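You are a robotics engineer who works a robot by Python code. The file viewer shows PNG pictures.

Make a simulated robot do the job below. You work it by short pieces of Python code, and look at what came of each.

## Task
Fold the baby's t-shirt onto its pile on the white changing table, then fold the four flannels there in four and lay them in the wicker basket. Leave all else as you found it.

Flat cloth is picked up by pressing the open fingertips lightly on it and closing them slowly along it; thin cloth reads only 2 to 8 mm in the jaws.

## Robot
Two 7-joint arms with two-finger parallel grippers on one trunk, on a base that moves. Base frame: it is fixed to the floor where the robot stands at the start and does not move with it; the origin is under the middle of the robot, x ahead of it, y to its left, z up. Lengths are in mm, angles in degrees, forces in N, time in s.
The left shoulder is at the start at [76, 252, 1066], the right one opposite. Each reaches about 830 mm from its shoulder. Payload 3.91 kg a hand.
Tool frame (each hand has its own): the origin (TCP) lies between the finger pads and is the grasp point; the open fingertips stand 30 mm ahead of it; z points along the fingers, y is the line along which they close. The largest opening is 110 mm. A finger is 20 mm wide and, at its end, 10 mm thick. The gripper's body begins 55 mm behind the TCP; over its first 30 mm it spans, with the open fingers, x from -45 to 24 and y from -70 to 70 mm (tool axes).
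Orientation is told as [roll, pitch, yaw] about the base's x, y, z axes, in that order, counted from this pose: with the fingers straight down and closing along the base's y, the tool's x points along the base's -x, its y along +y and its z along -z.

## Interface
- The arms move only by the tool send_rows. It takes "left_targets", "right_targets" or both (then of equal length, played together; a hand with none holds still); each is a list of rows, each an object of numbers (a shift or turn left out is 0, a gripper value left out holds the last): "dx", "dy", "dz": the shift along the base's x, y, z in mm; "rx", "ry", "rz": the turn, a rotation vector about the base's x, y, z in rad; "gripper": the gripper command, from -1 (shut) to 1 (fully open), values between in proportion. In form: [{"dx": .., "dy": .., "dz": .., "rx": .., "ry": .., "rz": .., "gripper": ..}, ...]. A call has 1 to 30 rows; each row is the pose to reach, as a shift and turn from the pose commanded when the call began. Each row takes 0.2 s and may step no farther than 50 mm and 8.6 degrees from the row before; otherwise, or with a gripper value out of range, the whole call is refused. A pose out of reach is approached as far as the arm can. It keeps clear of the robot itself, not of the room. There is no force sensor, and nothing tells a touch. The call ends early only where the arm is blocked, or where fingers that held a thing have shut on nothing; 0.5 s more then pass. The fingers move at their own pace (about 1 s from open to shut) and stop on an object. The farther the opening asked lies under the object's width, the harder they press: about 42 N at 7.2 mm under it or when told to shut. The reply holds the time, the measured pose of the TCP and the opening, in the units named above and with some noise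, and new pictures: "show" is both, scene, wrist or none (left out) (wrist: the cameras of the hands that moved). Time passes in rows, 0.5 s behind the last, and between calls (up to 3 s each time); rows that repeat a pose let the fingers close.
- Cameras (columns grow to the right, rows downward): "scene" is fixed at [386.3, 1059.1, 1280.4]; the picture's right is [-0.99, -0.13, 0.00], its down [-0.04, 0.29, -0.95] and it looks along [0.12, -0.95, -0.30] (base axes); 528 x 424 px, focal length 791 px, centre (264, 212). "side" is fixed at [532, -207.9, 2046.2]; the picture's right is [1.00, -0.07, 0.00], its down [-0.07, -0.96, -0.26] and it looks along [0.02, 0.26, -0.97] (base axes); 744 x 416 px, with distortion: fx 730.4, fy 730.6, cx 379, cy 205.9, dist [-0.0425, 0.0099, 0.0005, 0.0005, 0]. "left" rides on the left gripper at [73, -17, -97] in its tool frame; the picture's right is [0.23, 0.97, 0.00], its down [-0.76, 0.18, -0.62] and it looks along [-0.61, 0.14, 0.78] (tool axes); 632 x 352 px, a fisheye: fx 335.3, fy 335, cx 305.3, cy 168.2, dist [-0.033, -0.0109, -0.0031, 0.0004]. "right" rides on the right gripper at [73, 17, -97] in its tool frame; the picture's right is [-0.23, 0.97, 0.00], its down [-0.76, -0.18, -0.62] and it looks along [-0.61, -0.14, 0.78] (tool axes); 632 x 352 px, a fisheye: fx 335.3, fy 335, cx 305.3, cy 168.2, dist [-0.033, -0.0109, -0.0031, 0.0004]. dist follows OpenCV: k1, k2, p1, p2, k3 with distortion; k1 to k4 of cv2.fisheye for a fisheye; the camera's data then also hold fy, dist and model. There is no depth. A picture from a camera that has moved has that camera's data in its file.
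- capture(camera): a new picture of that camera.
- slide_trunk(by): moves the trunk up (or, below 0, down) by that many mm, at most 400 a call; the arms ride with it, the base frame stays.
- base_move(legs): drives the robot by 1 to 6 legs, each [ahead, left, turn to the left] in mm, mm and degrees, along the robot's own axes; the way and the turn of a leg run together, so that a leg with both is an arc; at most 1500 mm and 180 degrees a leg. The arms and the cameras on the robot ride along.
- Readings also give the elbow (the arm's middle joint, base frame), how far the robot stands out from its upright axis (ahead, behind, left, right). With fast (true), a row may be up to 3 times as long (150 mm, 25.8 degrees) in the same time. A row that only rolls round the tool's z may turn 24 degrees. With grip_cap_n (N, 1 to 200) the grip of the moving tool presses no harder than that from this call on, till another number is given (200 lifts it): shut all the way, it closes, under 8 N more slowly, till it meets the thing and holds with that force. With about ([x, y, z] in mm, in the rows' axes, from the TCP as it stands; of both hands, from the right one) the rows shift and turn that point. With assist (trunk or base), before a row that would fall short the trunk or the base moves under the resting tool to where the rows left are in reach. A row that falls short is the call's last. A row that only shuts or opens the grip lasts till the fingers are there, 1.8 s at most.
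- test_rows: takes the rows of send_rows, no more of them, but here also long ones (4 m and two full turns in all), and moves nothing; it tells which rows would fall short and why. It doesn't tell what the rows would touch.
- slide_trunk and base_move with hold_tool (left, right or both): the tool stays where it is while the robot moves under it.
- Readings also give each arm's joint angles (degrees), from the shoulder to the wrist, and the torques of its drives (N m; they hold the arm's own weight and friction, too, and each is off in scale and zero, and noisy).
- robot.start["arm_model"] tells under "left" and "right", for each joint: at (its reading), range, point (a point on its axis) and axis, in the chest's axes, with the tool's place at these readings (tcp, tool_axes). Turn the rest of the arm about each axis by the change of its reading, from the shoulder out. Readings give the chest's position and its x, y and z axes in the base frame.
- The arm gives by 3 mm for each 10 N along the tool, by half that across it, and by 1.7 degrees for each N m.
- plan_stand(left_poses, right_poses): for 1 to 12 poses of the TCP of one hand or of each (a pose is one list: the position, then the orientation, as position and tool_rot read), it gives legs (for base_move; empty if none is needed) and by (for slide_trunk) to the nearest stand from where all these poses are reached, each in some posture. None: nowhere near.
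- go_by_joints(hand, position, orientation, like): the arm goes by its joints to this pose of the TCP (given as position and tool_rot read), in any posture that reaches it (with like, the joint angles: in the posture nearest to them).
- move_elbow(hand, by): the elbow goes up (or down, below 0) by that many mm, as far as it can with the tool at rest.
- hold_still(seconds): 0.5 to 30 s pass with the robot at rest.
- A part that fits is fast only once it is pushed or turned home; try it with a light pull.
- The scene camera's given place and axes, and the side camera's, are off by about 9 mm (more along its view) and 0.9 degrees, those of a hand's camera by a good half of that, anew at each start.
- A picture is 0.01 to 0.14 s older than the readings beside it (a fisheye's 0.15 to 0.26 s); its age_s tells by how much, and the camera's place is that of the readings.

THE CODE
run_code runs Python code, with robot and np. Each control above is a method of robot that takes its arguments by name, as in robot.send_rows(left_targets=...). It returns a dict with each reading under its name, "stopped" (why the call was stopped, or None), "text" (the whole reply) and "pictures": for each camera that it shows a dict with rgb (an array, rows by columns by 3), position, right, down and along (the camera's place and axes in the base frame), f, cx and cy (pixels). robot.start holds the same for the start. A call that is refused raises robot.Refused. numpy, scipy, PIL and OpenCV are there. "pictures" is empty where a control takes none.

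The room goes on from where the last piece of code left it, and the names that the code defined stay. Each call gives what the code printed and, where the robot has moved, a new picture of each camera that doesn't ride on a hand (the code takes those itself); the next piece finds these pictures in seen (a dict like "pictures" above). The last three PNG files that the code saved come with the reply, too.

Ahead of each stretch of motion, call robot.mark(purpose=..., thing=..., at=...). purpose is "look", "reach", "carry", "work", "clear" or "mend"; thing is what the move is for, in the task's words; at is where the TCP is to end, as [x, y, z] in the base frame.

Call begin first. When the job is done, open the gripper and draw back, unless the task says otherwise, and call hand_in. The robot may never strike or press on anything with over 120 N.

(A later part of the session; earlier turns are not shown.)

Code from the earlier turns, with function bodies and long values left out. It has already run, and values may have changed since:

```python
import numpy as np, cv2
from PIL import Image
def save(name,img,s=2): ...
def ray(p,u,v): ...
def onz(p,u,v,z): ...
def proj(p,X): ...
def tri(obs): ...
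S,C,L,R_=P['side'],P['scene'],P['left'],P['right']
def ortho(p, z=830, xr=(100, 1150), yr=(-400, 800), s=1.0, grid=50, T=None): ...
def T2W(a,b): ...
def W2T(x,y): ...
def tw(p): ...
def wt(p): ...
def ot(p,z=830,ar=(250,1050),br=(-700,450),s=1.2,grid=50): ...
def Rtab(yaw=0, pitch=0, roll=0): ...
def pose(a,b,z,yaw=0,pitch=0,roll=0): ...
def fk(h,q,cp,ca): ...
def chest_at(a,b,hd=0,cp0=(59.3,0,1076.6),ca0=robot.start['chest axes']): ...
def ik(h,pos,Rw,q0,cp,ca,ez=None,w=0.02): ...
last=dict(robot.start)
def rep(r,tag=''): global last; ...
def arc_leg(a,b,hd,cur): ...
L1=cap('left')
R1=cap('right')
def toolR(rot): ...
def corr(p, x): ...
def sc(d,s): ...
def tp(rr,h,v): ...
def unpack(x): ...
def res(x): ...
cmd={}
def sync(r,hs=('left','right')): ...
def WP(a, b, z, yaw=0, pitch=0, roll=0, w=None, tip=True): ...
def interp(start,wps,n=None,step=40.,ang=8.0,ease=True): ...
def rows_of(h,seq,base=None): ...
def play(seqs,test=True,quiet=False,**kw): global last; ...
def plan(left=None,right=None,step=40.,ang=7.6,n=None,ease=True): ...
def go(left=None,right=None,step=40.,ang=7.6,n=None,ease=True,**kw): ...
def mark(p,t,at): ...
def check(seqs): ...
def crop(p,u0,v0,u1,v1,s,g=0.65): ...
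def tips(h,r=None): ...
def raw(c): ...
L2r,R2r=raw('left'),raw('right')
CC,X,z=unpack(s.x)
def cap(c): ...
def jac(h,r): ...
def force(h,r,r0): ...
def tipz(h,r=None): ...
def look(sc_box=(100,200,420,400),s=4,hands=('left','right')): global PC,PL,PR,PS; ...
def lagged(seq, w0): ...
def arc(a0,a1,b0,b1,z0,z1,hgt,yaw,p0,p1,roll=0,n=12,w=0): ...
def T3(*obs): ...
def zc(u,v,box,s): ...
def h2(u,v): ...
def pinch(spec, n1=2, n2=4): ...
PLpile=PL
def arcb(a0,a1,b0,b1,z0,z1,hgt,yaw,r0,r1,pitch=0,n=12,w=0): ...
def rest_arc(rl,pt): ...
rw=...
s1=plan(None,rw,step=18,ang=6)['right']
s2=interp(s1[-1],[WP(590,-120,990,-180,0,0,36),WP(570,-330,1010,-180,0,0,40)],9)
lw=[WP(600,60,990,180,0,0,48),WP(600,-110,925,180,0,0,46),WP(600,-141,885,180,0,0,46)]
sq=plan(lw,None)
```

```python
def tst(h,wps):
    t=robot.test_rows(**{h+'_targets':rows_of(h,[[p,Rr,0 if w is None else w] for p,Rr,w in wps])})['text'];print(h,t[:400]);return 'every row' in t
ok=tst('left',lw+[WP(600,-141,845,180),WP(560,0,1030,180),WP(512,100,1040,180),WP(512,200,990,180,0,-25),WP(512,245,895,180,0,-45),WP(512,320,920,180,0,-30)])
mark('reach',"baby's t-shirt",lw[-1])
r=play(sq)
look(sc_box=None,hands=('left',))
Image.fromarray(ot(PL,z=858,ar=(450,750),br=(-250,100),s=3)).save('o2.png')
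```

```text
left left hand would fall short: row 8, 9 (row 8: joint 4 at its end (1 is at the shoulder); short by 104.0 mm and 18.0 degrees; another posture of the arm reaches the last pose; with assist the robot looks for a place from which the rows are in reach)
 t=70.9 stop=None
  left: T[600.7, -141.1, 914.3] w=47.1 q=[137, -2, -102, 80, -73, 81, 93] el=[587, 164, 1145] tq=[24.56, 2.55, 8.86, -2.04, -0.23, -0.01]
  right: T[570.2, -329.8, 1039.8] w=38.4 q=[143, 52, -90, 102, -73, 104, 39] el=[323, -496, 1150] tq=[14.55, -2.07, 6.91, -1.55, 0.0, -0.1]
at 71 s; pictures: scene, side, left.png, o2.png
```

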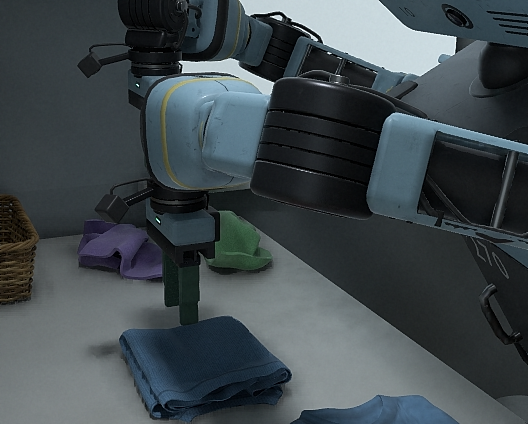

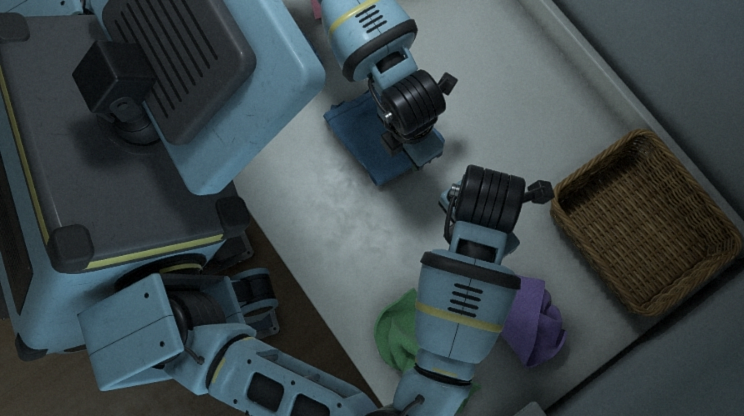

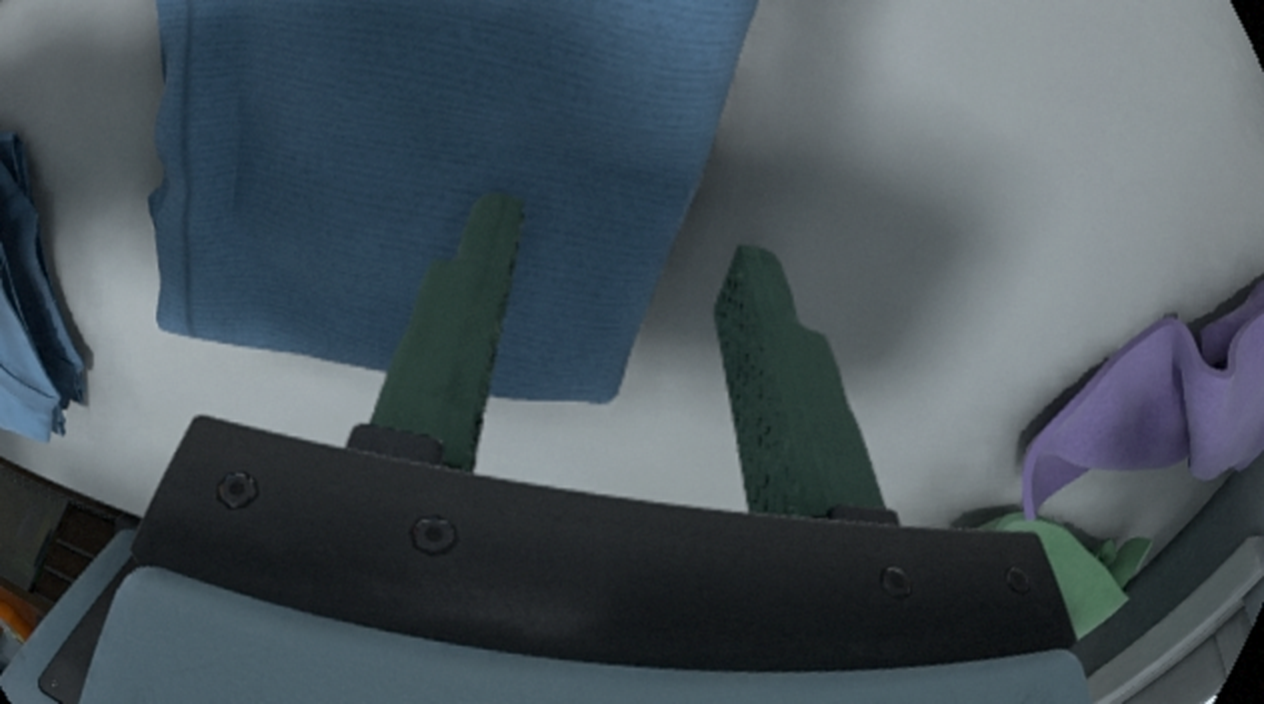

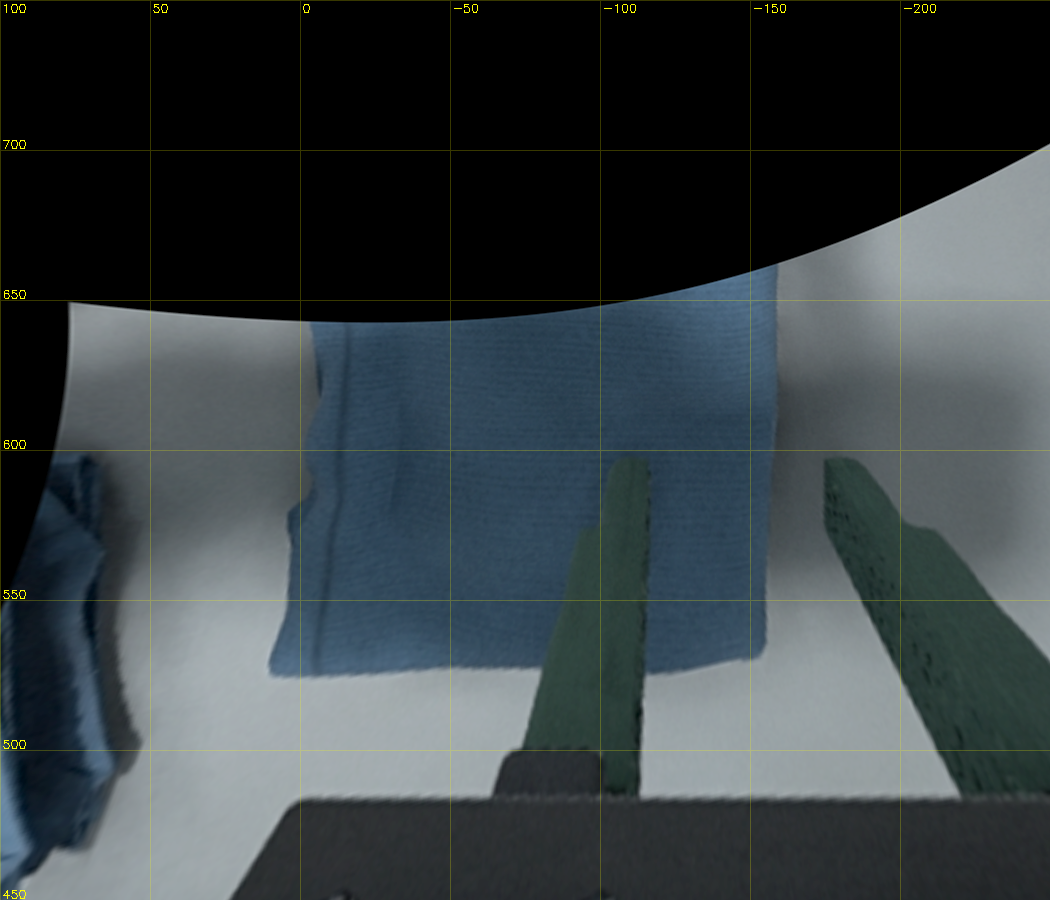

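```python
def carry_path(rl,pt=0,bend=245):
    out=[WP(600,-130,845,180,0,0,0),WP(598,-100,930,180,0,0,0),WP(570,0,1030,180,0,0,0),WP(520,90,1050,180,0,0,0)]
    for u in (0.2,0.4,0.6,0.8,1.0):
        th=u*np.pi/2*0.94
        out.append(WP(512,100+(bend-100)*np.sin(th),878+150*np.cos(th),180,pt*u,rl*u,0))
    out+=[WP(512,bend+40,895,180,pt,rl*0.5,0),WP(520,bend+60,950,180,0,0,0)]
    return out
for rl,pt in [(-45,0),(-35,0),(-35,-12),(-25,0),(-25,-10),(-15,0)]:
    print(rl,pt,end=' ');tst('left',carry_path(rl,pt))
q=last['left_joint angles']
for w_ in carry_path(-30,0):
    q,e,el=ik('left',tw(w_[0]),w_[1],q,last['chest position'],last['chest axes']);print(q.round(),round(e),el.round())
```

```text
-45 0 left left hand would fall short: row 7, 8, 9, 10, 11 (row 7: joint 4 at its end (1 is at the shoulder); short by 11.0 mm and 2.0 degrees; another posture of the arm reaches the last pose; with assist the robot looks for a place from which the rows are in reach)
-35 0 left left hand would fall short: row 8, 9, 10, 11 (row 8: joint 4 at its end (1 is at the shoulder); short by 47.0 mm and 7.0 degrees; another posture of the arm reaches the last pose; with assist the robot looks for a place from which the rows are in reach)
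-35 -12 left every row is in reach
-25 0 left left hand would fall short: row 8, 9, 10, 11 (row 8: joint 4 at its end (1 is at the shoulder); short by 41.0 mm and 4.0 degrees; another posture of the arm reaches the last pose; with assist the robot looks for a place from which the rows are in reach)
-25 -10 left every row is in reach
-15 0 left left hand would fall short: row 8, 9, 10, 11 (row 8: joint 4 at its end (1 is at the shoulder); short by 31.0 mm and 2.0 degrees; another posture of the arm reaches the last pose; with assist the robot looks for a place from which the rows are in reach)
[ 134.   -1. -105.   84.  -76.   77.   95.] 0 [ 595.  172. 1128.]
[142.   5. -99.  89. -70.  84.  94.] 0 [ 592.  208. 1175.]
[152.  22. -92. 104. -61.  92.  96.] 0 [ 577.  308. 1226.]
[157.  36. -88. 122. -54.  94. 100.] 0 [ 551.  395. 1232.]
[155.  51. -87. 134. -57.  90.  98.] 0 [ 528.  470. 1193.]
[152.  65. -87. 140. -58.  87.  91.] 0 [ 491.  528. 1153.]
[145.  78. -86. 143. -62.  84.  81.] 5 [ 444.  570. 1108.]
[130.  89. -80. 143. -65.  79.  68.] 16 [ 393.  595. 1077.]
[113.  98. -77. 143. -68.  66.  55.] 18 [ 347.  608. 1076.]
[107.  95. -65. 143. -73.  82.  62.] 18 [ 364.  604. 1079.]
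[117.  83. -59. 143. -69. 106.  76.] 2 [ 425.  583. 1076.]
at 71 s; pictures: scene, side
```

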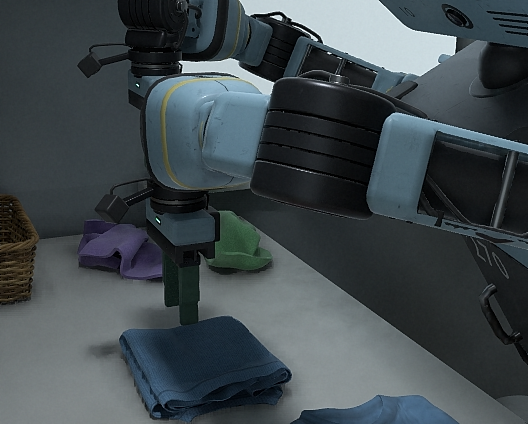

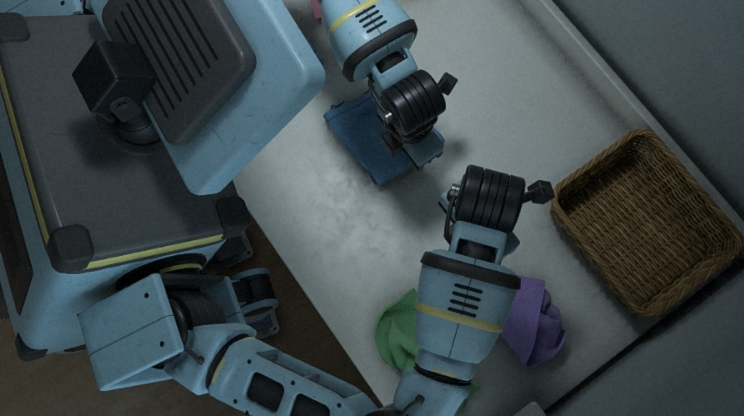

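```python
mark('reach',"baby's t-shirt",WP(600,-141,846,180,-6))
r=go([WP(600,-142,845,180,-6,0,47)],n=3)
print(tipz('left'))
dz=tipz('left')-845
zc_=845 if dz>0.8 else 843
s2=lagged(interp(cmd['left'],[WP(600,-130,zc_,180,-6,0,0)],5,ease=False),47)
r=play({'left':s2});print(tipz('left'))
look(sc_box=(80,270,330,424),s=5,hands=('left',))
```

```text
t=71.9 stop=None
  left: T[602.8, -142.0, 877.8] w=47.1 q=[131, -2, -102, 76, -72, 80, 89] el=[593, 162, 1113] tq=[21.15, 0.8, 6.28, -1.34, -0.11, -0.04]
  right: T[569.7, -329.5, 1040.1] w=38.4 q=[143, 52, -90, 102, -73, 104, 39] el=[323, -496, 1150] tq=[14.16, -2.53, 6.8, -1.5, -0.12, -0.11]
847.9698616760038
 t=74.2 stop=None
  left: T[603.2, -131.0, 878.1] w=4.6 q=[132, 0, -102, 79, -72, 80, 89] el=[597, 174, 1115] tq=[20.54, 2.52, 6.58, -0.7, -0.42, 0.22]
  right: T[569.8, -329.8, 1039.9] w=38.4 q=[143, 52, -90, 102, -73, 104, 39] el=[323, -496, 1150] tq=[14.74, -2.67, 6.54, -1.52, -0.03, -0.04]
848.2700434114147
at 75 s; pictures: scene, side, left.png, z1.png
```

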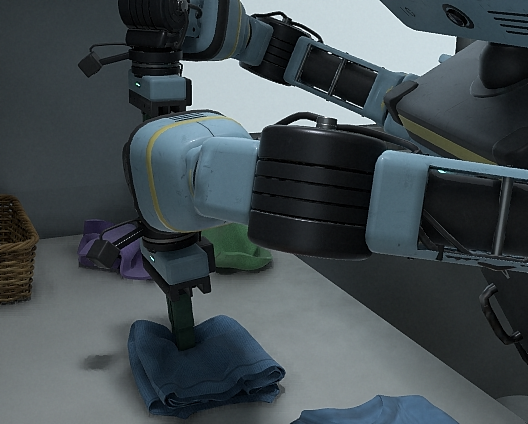

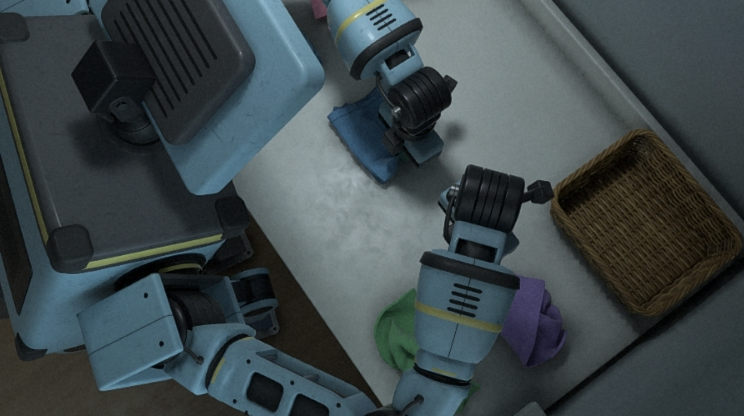

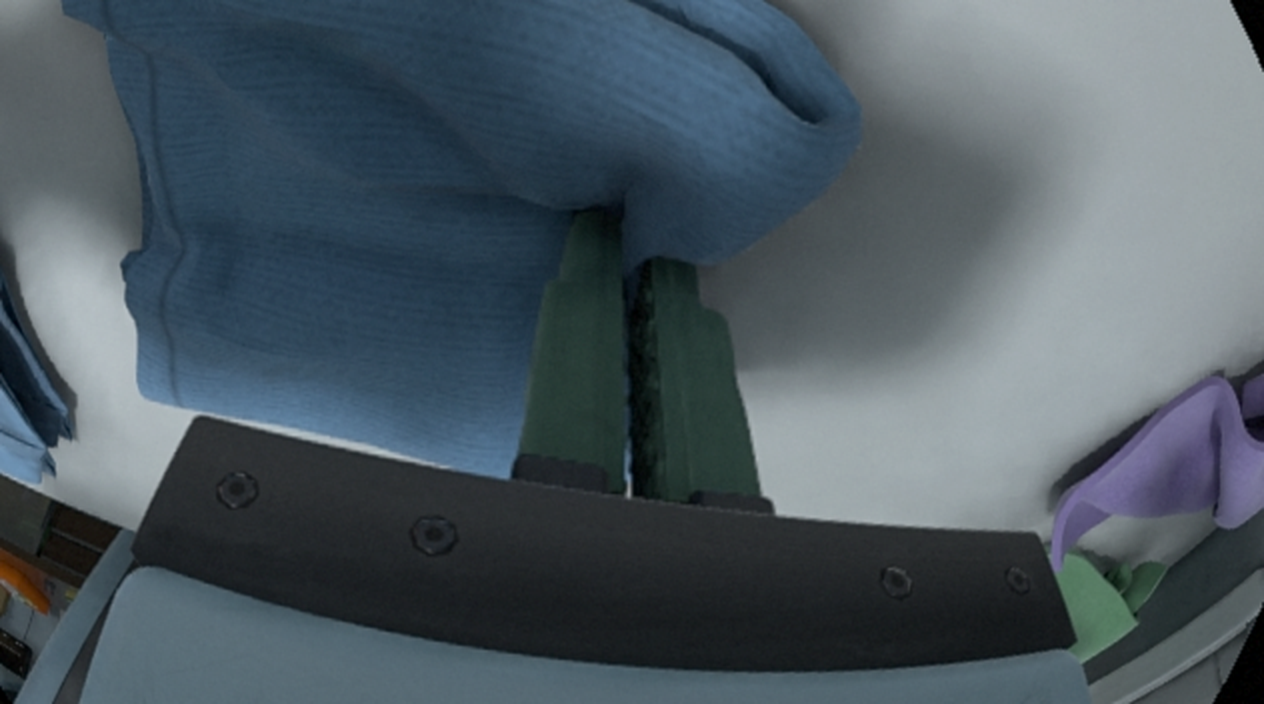

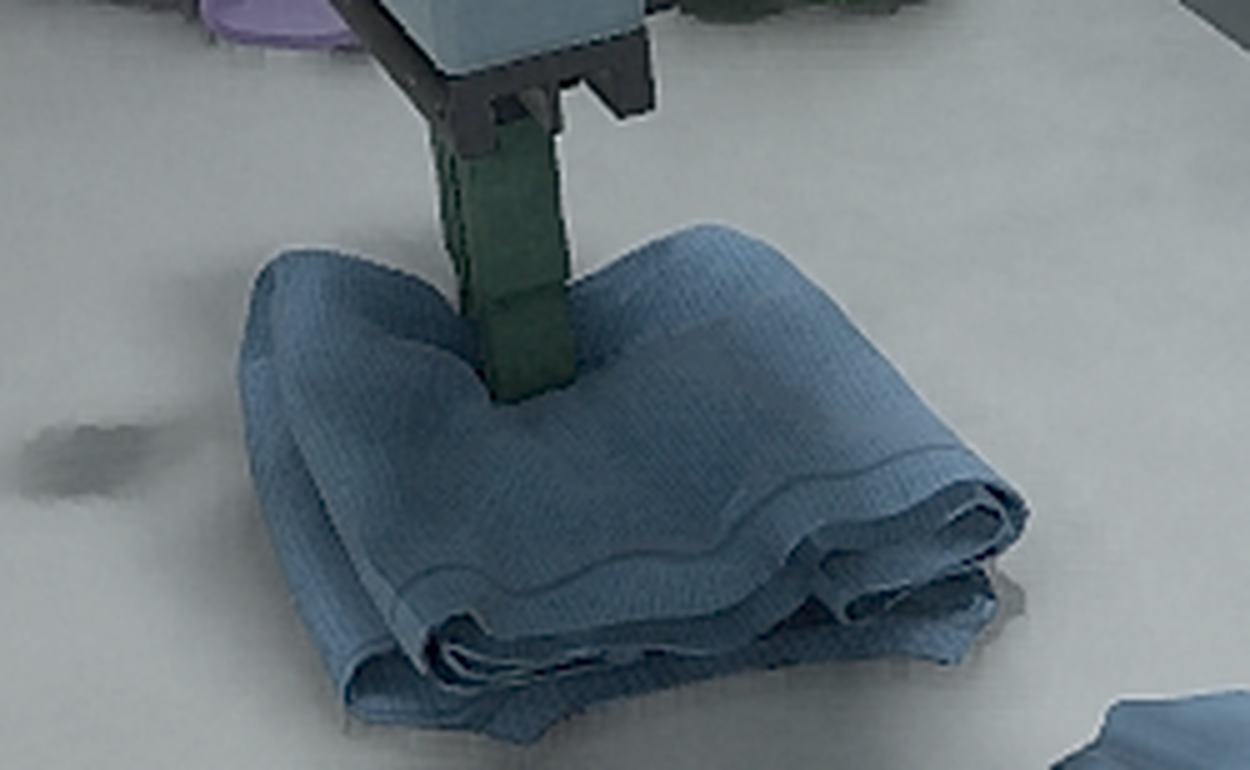

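```python
lw=[WP(600,-122,890,180,-6,-2,0),WP(599,-85,950,180,-6,-5,0),WP(592,-25,1005,180,-6,-8,0),WP(560,30,1040,180,-7,-8,0)]
sq=plan(lw,None,step=24);check(sq)
mark('carry',"baby's t-shirt",WP(512,245,895,180))
r=play(sq)
look(sc_box=(100,130,400,424),s=3.2)
```

```text
left 12 err 0.0 q [149, 32, -88, 109, -56, 89, 94] elbow b 180.0 364.0 z 1124.0 end [ 577.  364. 1202.]
every row is in reach
 t=80.7 stop=None
  left: T[563.6, 34.7, 1069.6] w=4.2 q=[149, 32, -88, 110, -56, 89, 94] el=[577, 364, 1203] tq=[20.96, 0.09, 8.85, -3.83, 0.16, -0.05]
  right: T[570.0, -330.1, 1039.7] w=38.4 q=[143, 52, -90, 102, -73, 104, 39] el=[323, -496, 1150] tq=[15.08, -3.08, 6.91, -1.18, -0.08, -0.02]
at 81 s; pictures: scene, side, left.png, right.png, z1.png
```

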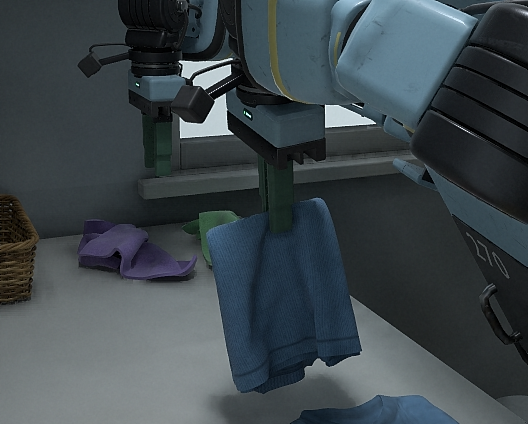

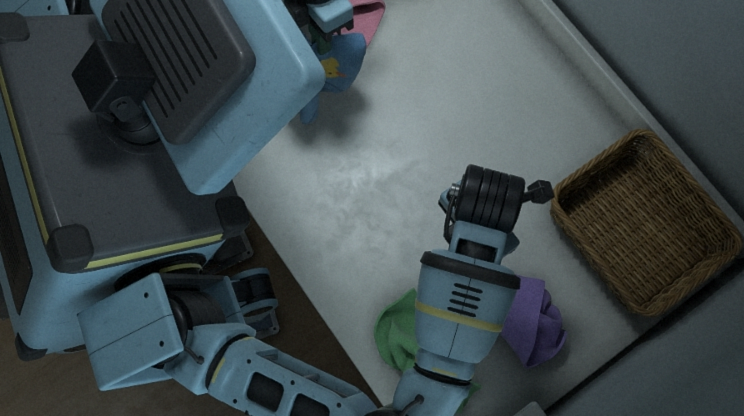

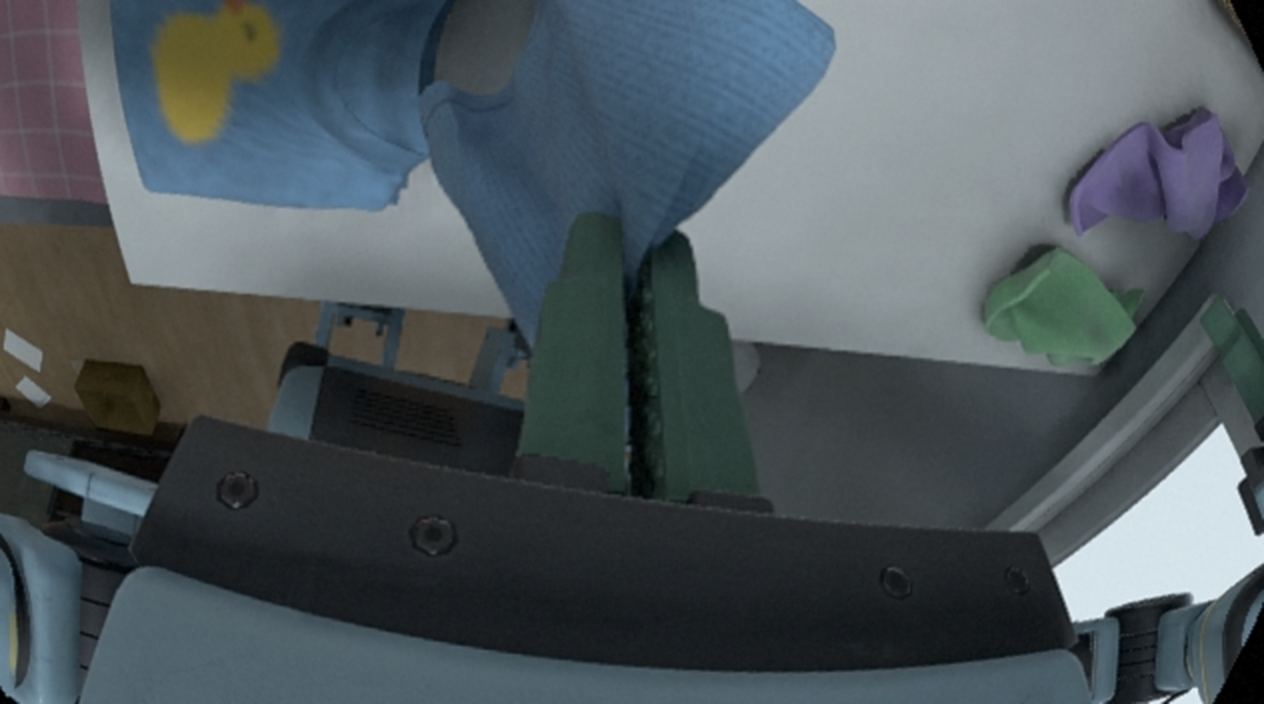

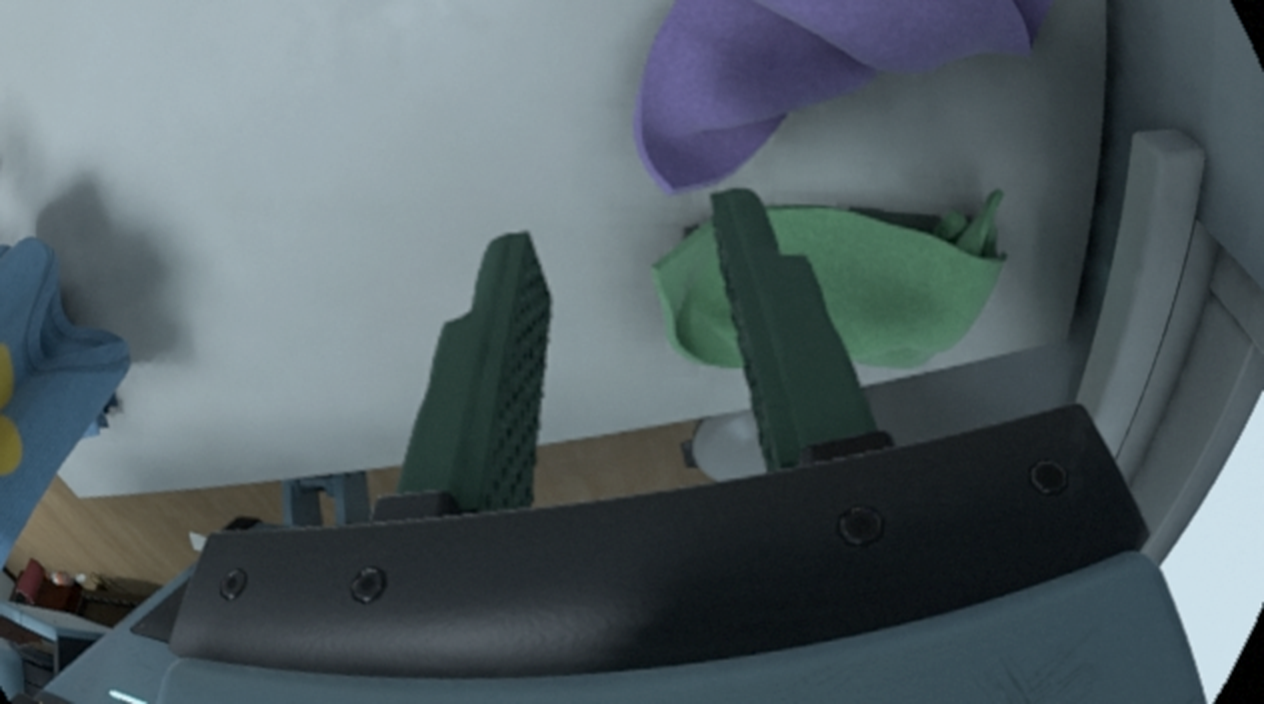

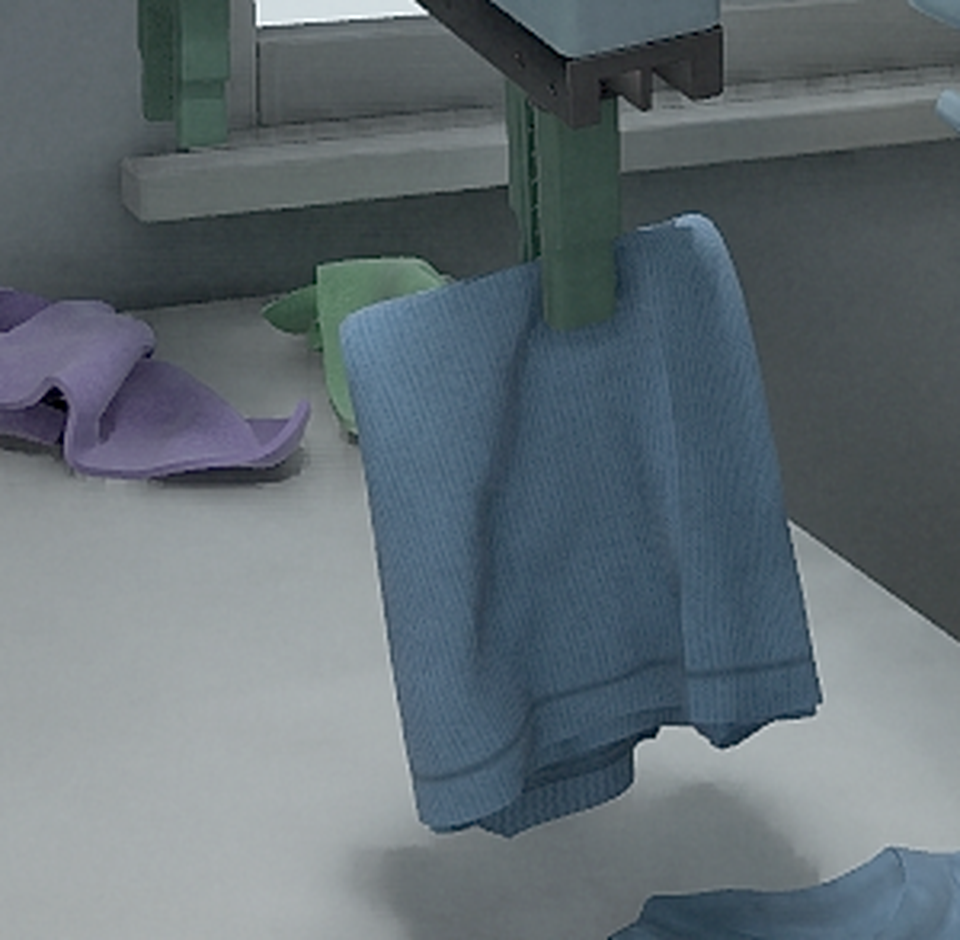

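```python
lw=[WP(535,75,1036,180,-8,-20,0),WP(516,125,1020,180,-9,-29,0),WP(513,178,996,180,-10,-34,0),WP(512,218,953,180,-12,-35,0),WP(512,234,918,180,-12,-35,0),WP(512,237,899,180,-12,-35,0)]
sq=plan(lw,None,step=20,ang=5);check(sq)
r=play(sq)
look(sc_box=(250,250,528,424),s=4.5)
Image.fromarray(ot(PL,z=880,ar=(380,680),br=(0,340),s=3,grid=20)).save('right.png')
```

```text
left 15 err 0.0 q [128, 96, -94, 140, -60, 69, 56] elbow b 390.0 605.0 z 1065.0 end [ 358.  605. 1065.]
every row is in reach
 t=86.9 stop=None
  left: T[517.0, 254.1, 922.6] w=4.2 q=[123, 96, -90, 140, -59, 68, 55] el=[358, 605, 1067] tq=[8.0, 0.11, 7.47, -0.01, 0.34, -0.26]
  right: T[569.9, -329.9, 1039.8] w=38.4 q=[143, 52, -90, 102, -73, 104, 39] el=[323, -496, 1150] tq=[14.56, -3.51, 6.42, -1.7, -0.02, -0.05]
at 87 s; pictures: scene, side, left.png, z1.png, right.png
```

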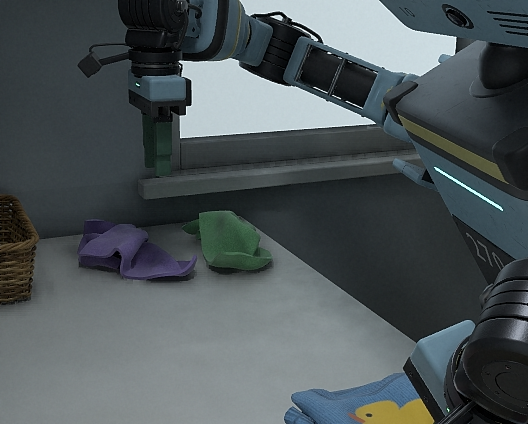

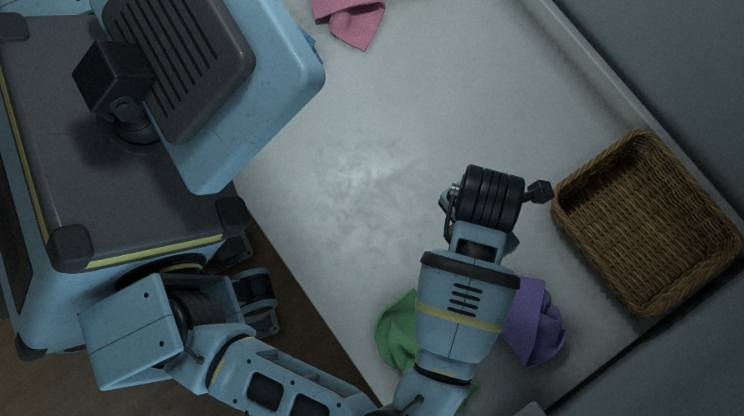

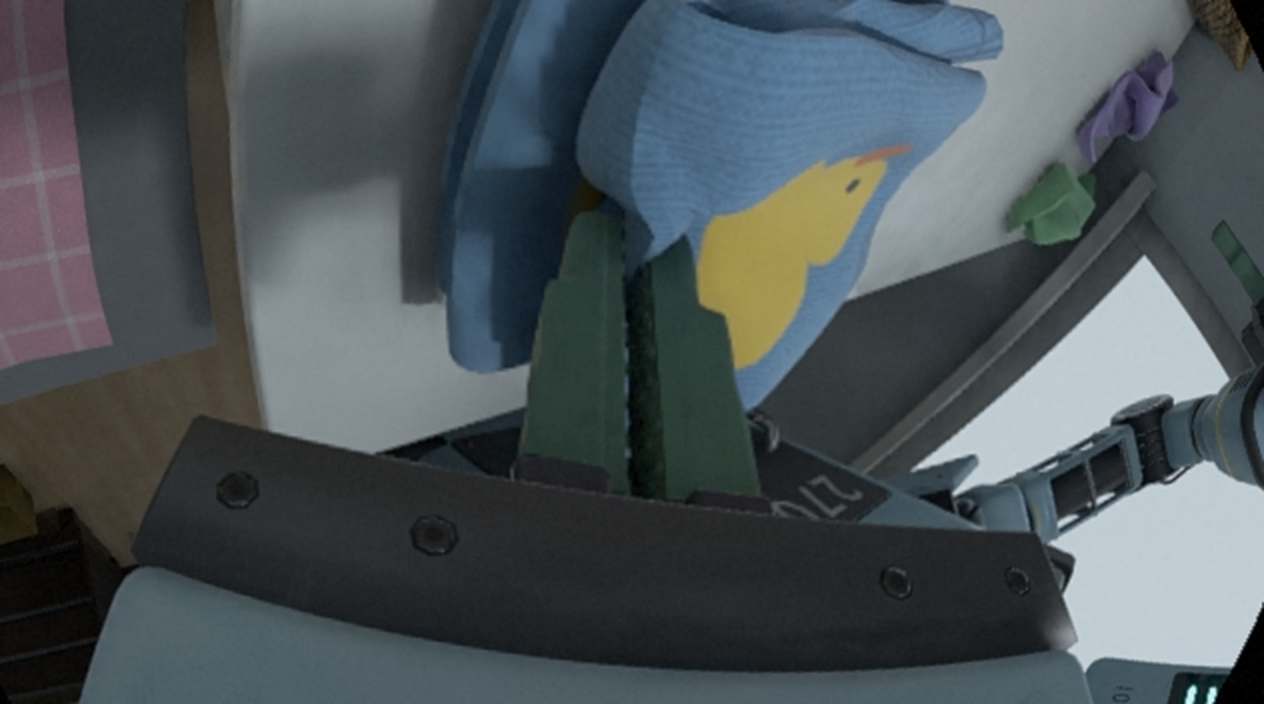

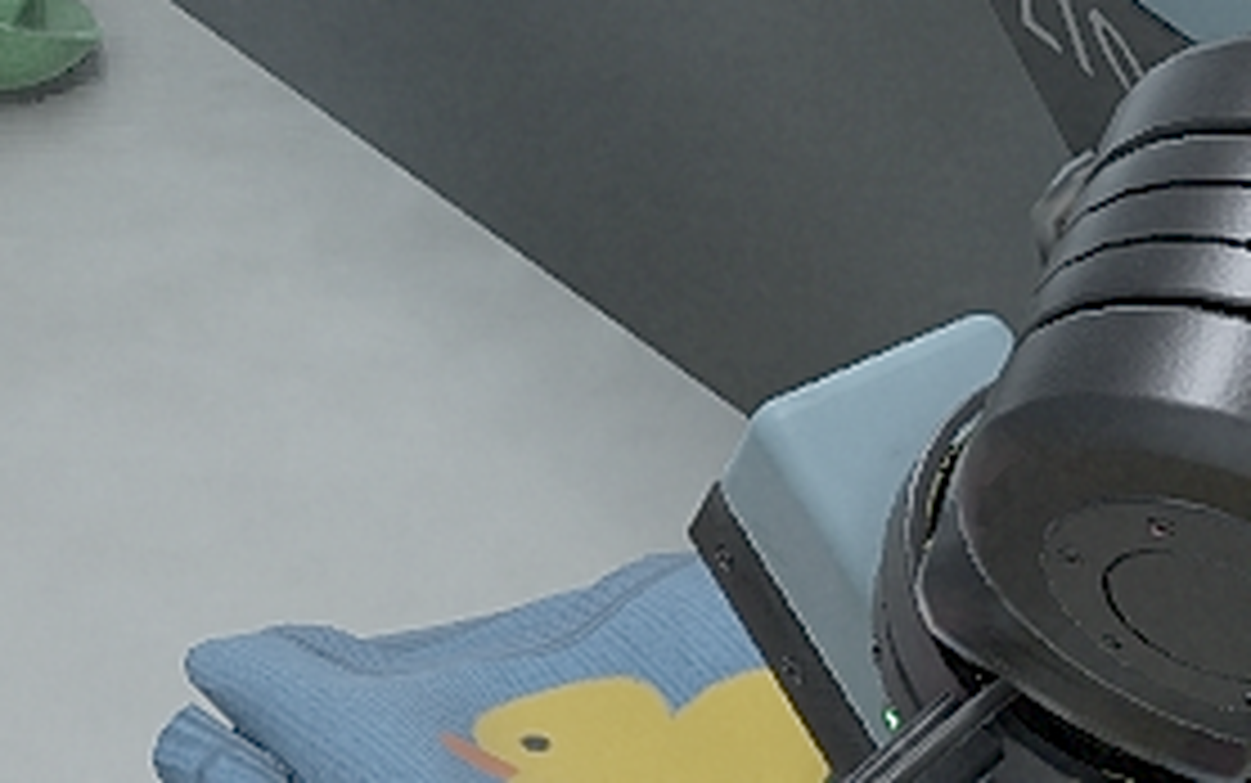

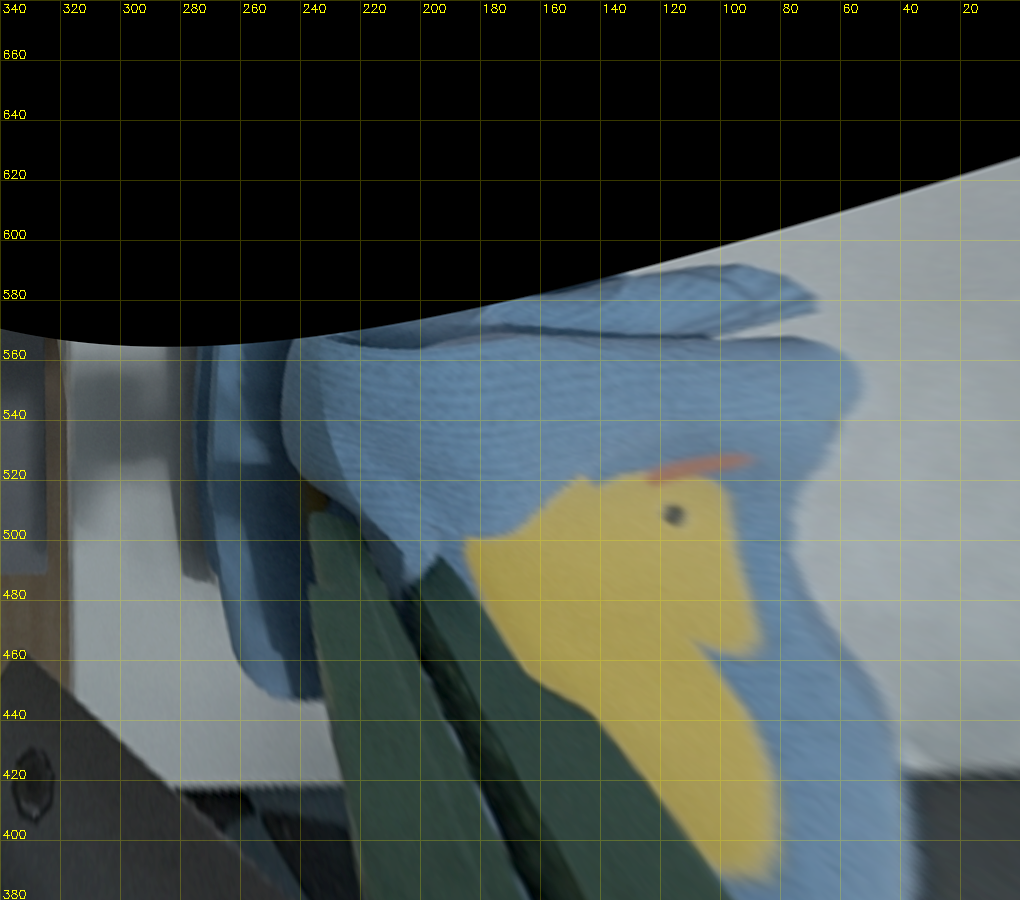

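```python
lw=[WP(513,240,902,180,-12,-35,22),WP(518,258,922,180,-12,-33,26),WP(535,275,955,180,-10,-22,30),WP(620,240,1000,180,0,-5,60),WP(700,190,1010,180,0,0,70)]
s1=plan(lw[:3],None,step=14,ang=6)['left'];s2=interp(s1[-1],lw[3:],6)
check({'left':s1+s2})
mark('clear',"baby's t-shirt",lw[-1])
r=play({'left':s1+s2})
look(sc_box=(250,300,528,424),s=4.5,hands=('left',))
Image.fromarray(ot(PL,z=885,ar=(380,850),br=(0,340),s=2.4,grid=20)).save('right.png')
```

```text
left 12 err 0.0 q [138, 49, -84, 101, -75, 106, 68] elbow b 451.0 607.0 z 1067.0 end [ 562.  451. 1138.]
every row is in reach
 t=89.8 stop=None
  left: T[700.5, 189.8, 1040.2] w=69.5 q=[140, 48, -86, 100, -74, 105, 67] el=[561, 450, 1143] tq=[20.9, -1.77, 9.46, -1.37, -0.16, -0.07]
  right: T[570.0, -329.7, 1039.9] w=38.4 q=[143, 52, -90, 102, -73, 104, 39] el=[323, -496, 1149] tq=[14.45, -2.32, 7.05, -1.69, 0.02, -0.06]
at 90 s; pictures: scene, side, left.png, z1.png, right.png
```

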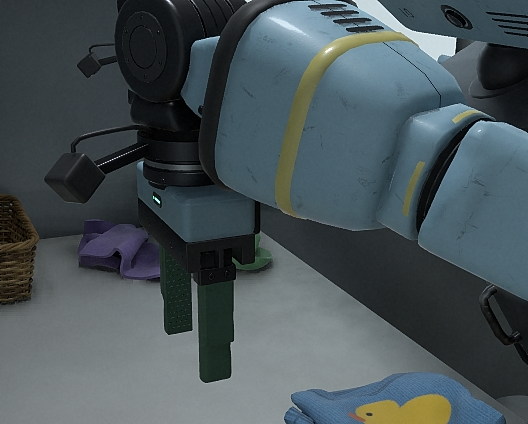

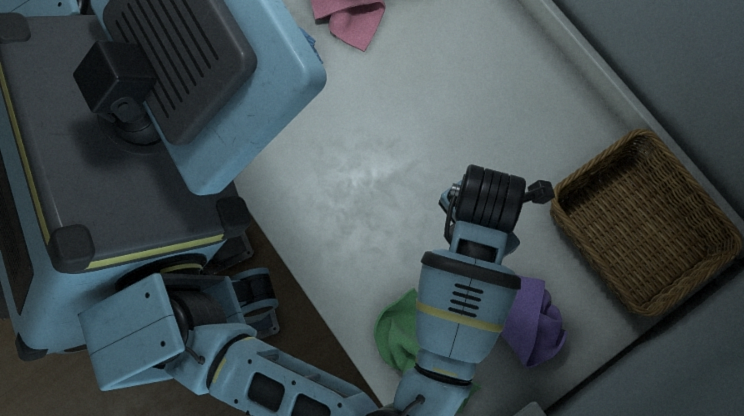

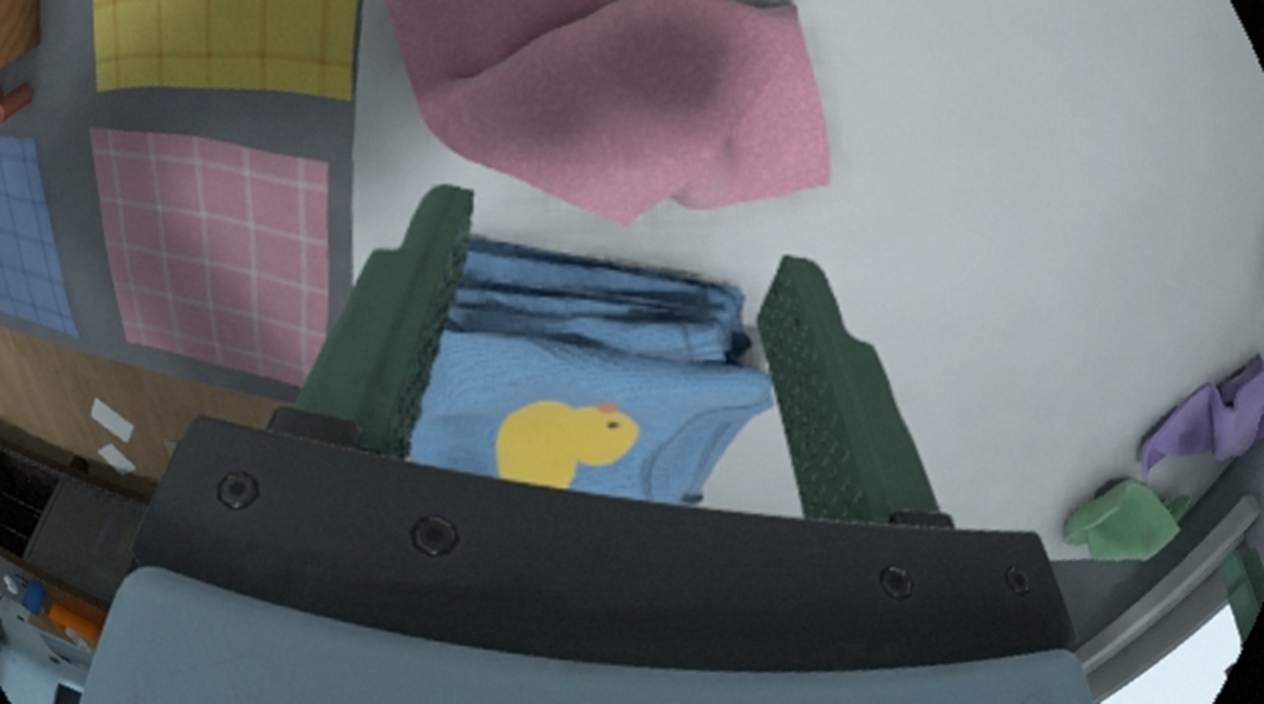

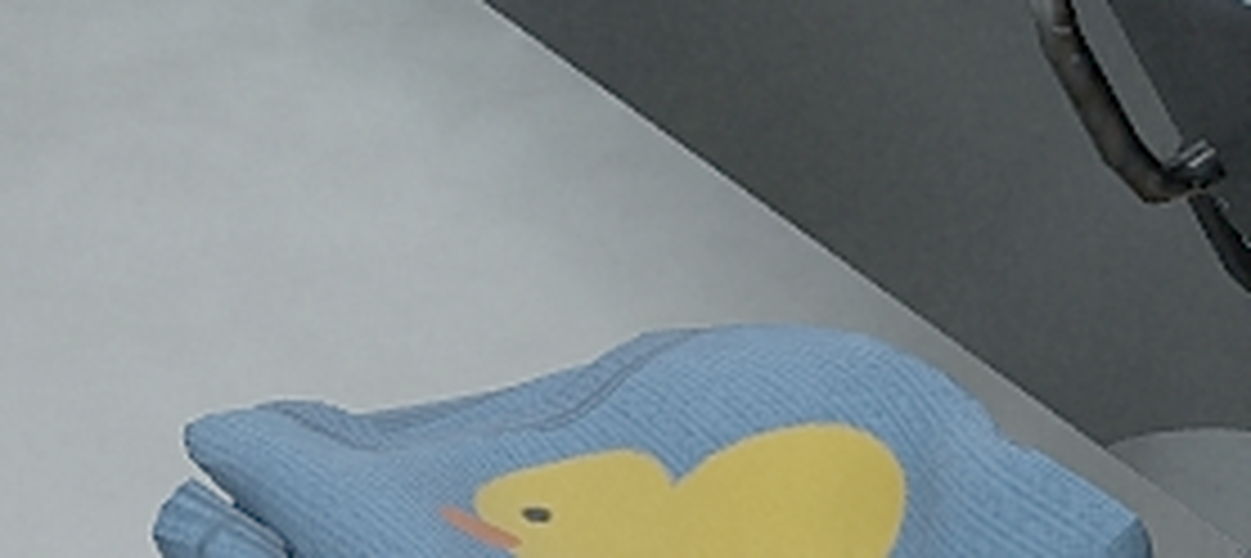

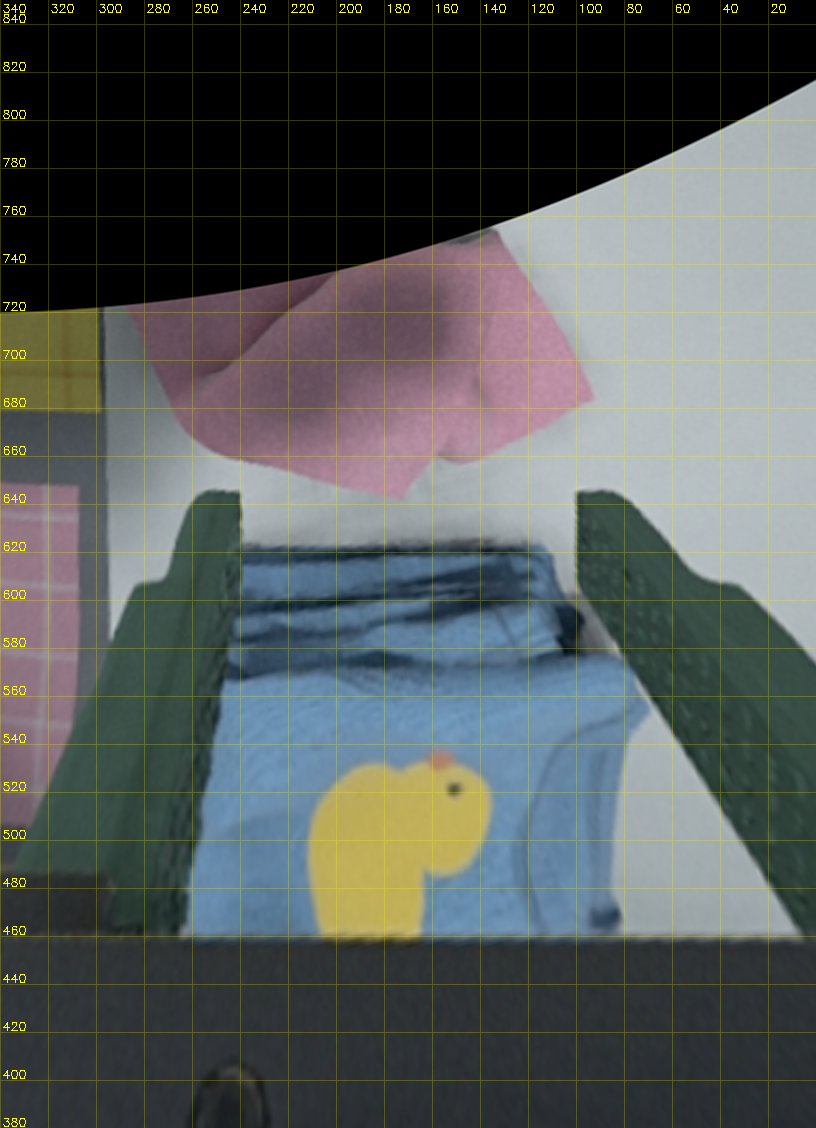

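```python
T3((PL,*h2(612,425)),(PC,*zc(537,515,(250,300),4.5)))
T3((PL,*h2(770,378)),(PC,*zc(188,430,(250,300),4.5)))
Image.fromarray(crop(PR,0,90,120,260,6)).save('z1.png')
Image.fromarray(crop(PL,180,90,420,270,5)).save('z2.png')
Lc,L1c,R1c,L2c=corr(L,CC['left']),corr(L1,CC['left']),corr(R1,CC['right']),corr(L2r,CC['left'])
im=[ot(p,z=855,ar=(590,820),br=(40,340),s=2.2,grid=20) for p in (Lc,R1c,L1c,PLpile)]
Image.fromarray(np.vstack([np.hstack(im[:2]),np.hstack(im[2:])])).save('o1.png')
```

```text
[524.3 152.2 892.8] [3.2, 3.2]
[563.4  74.1 878.6] [3.4, 3.4]
at 90 s; pictures: z1.png, z2.png, o1.png
```

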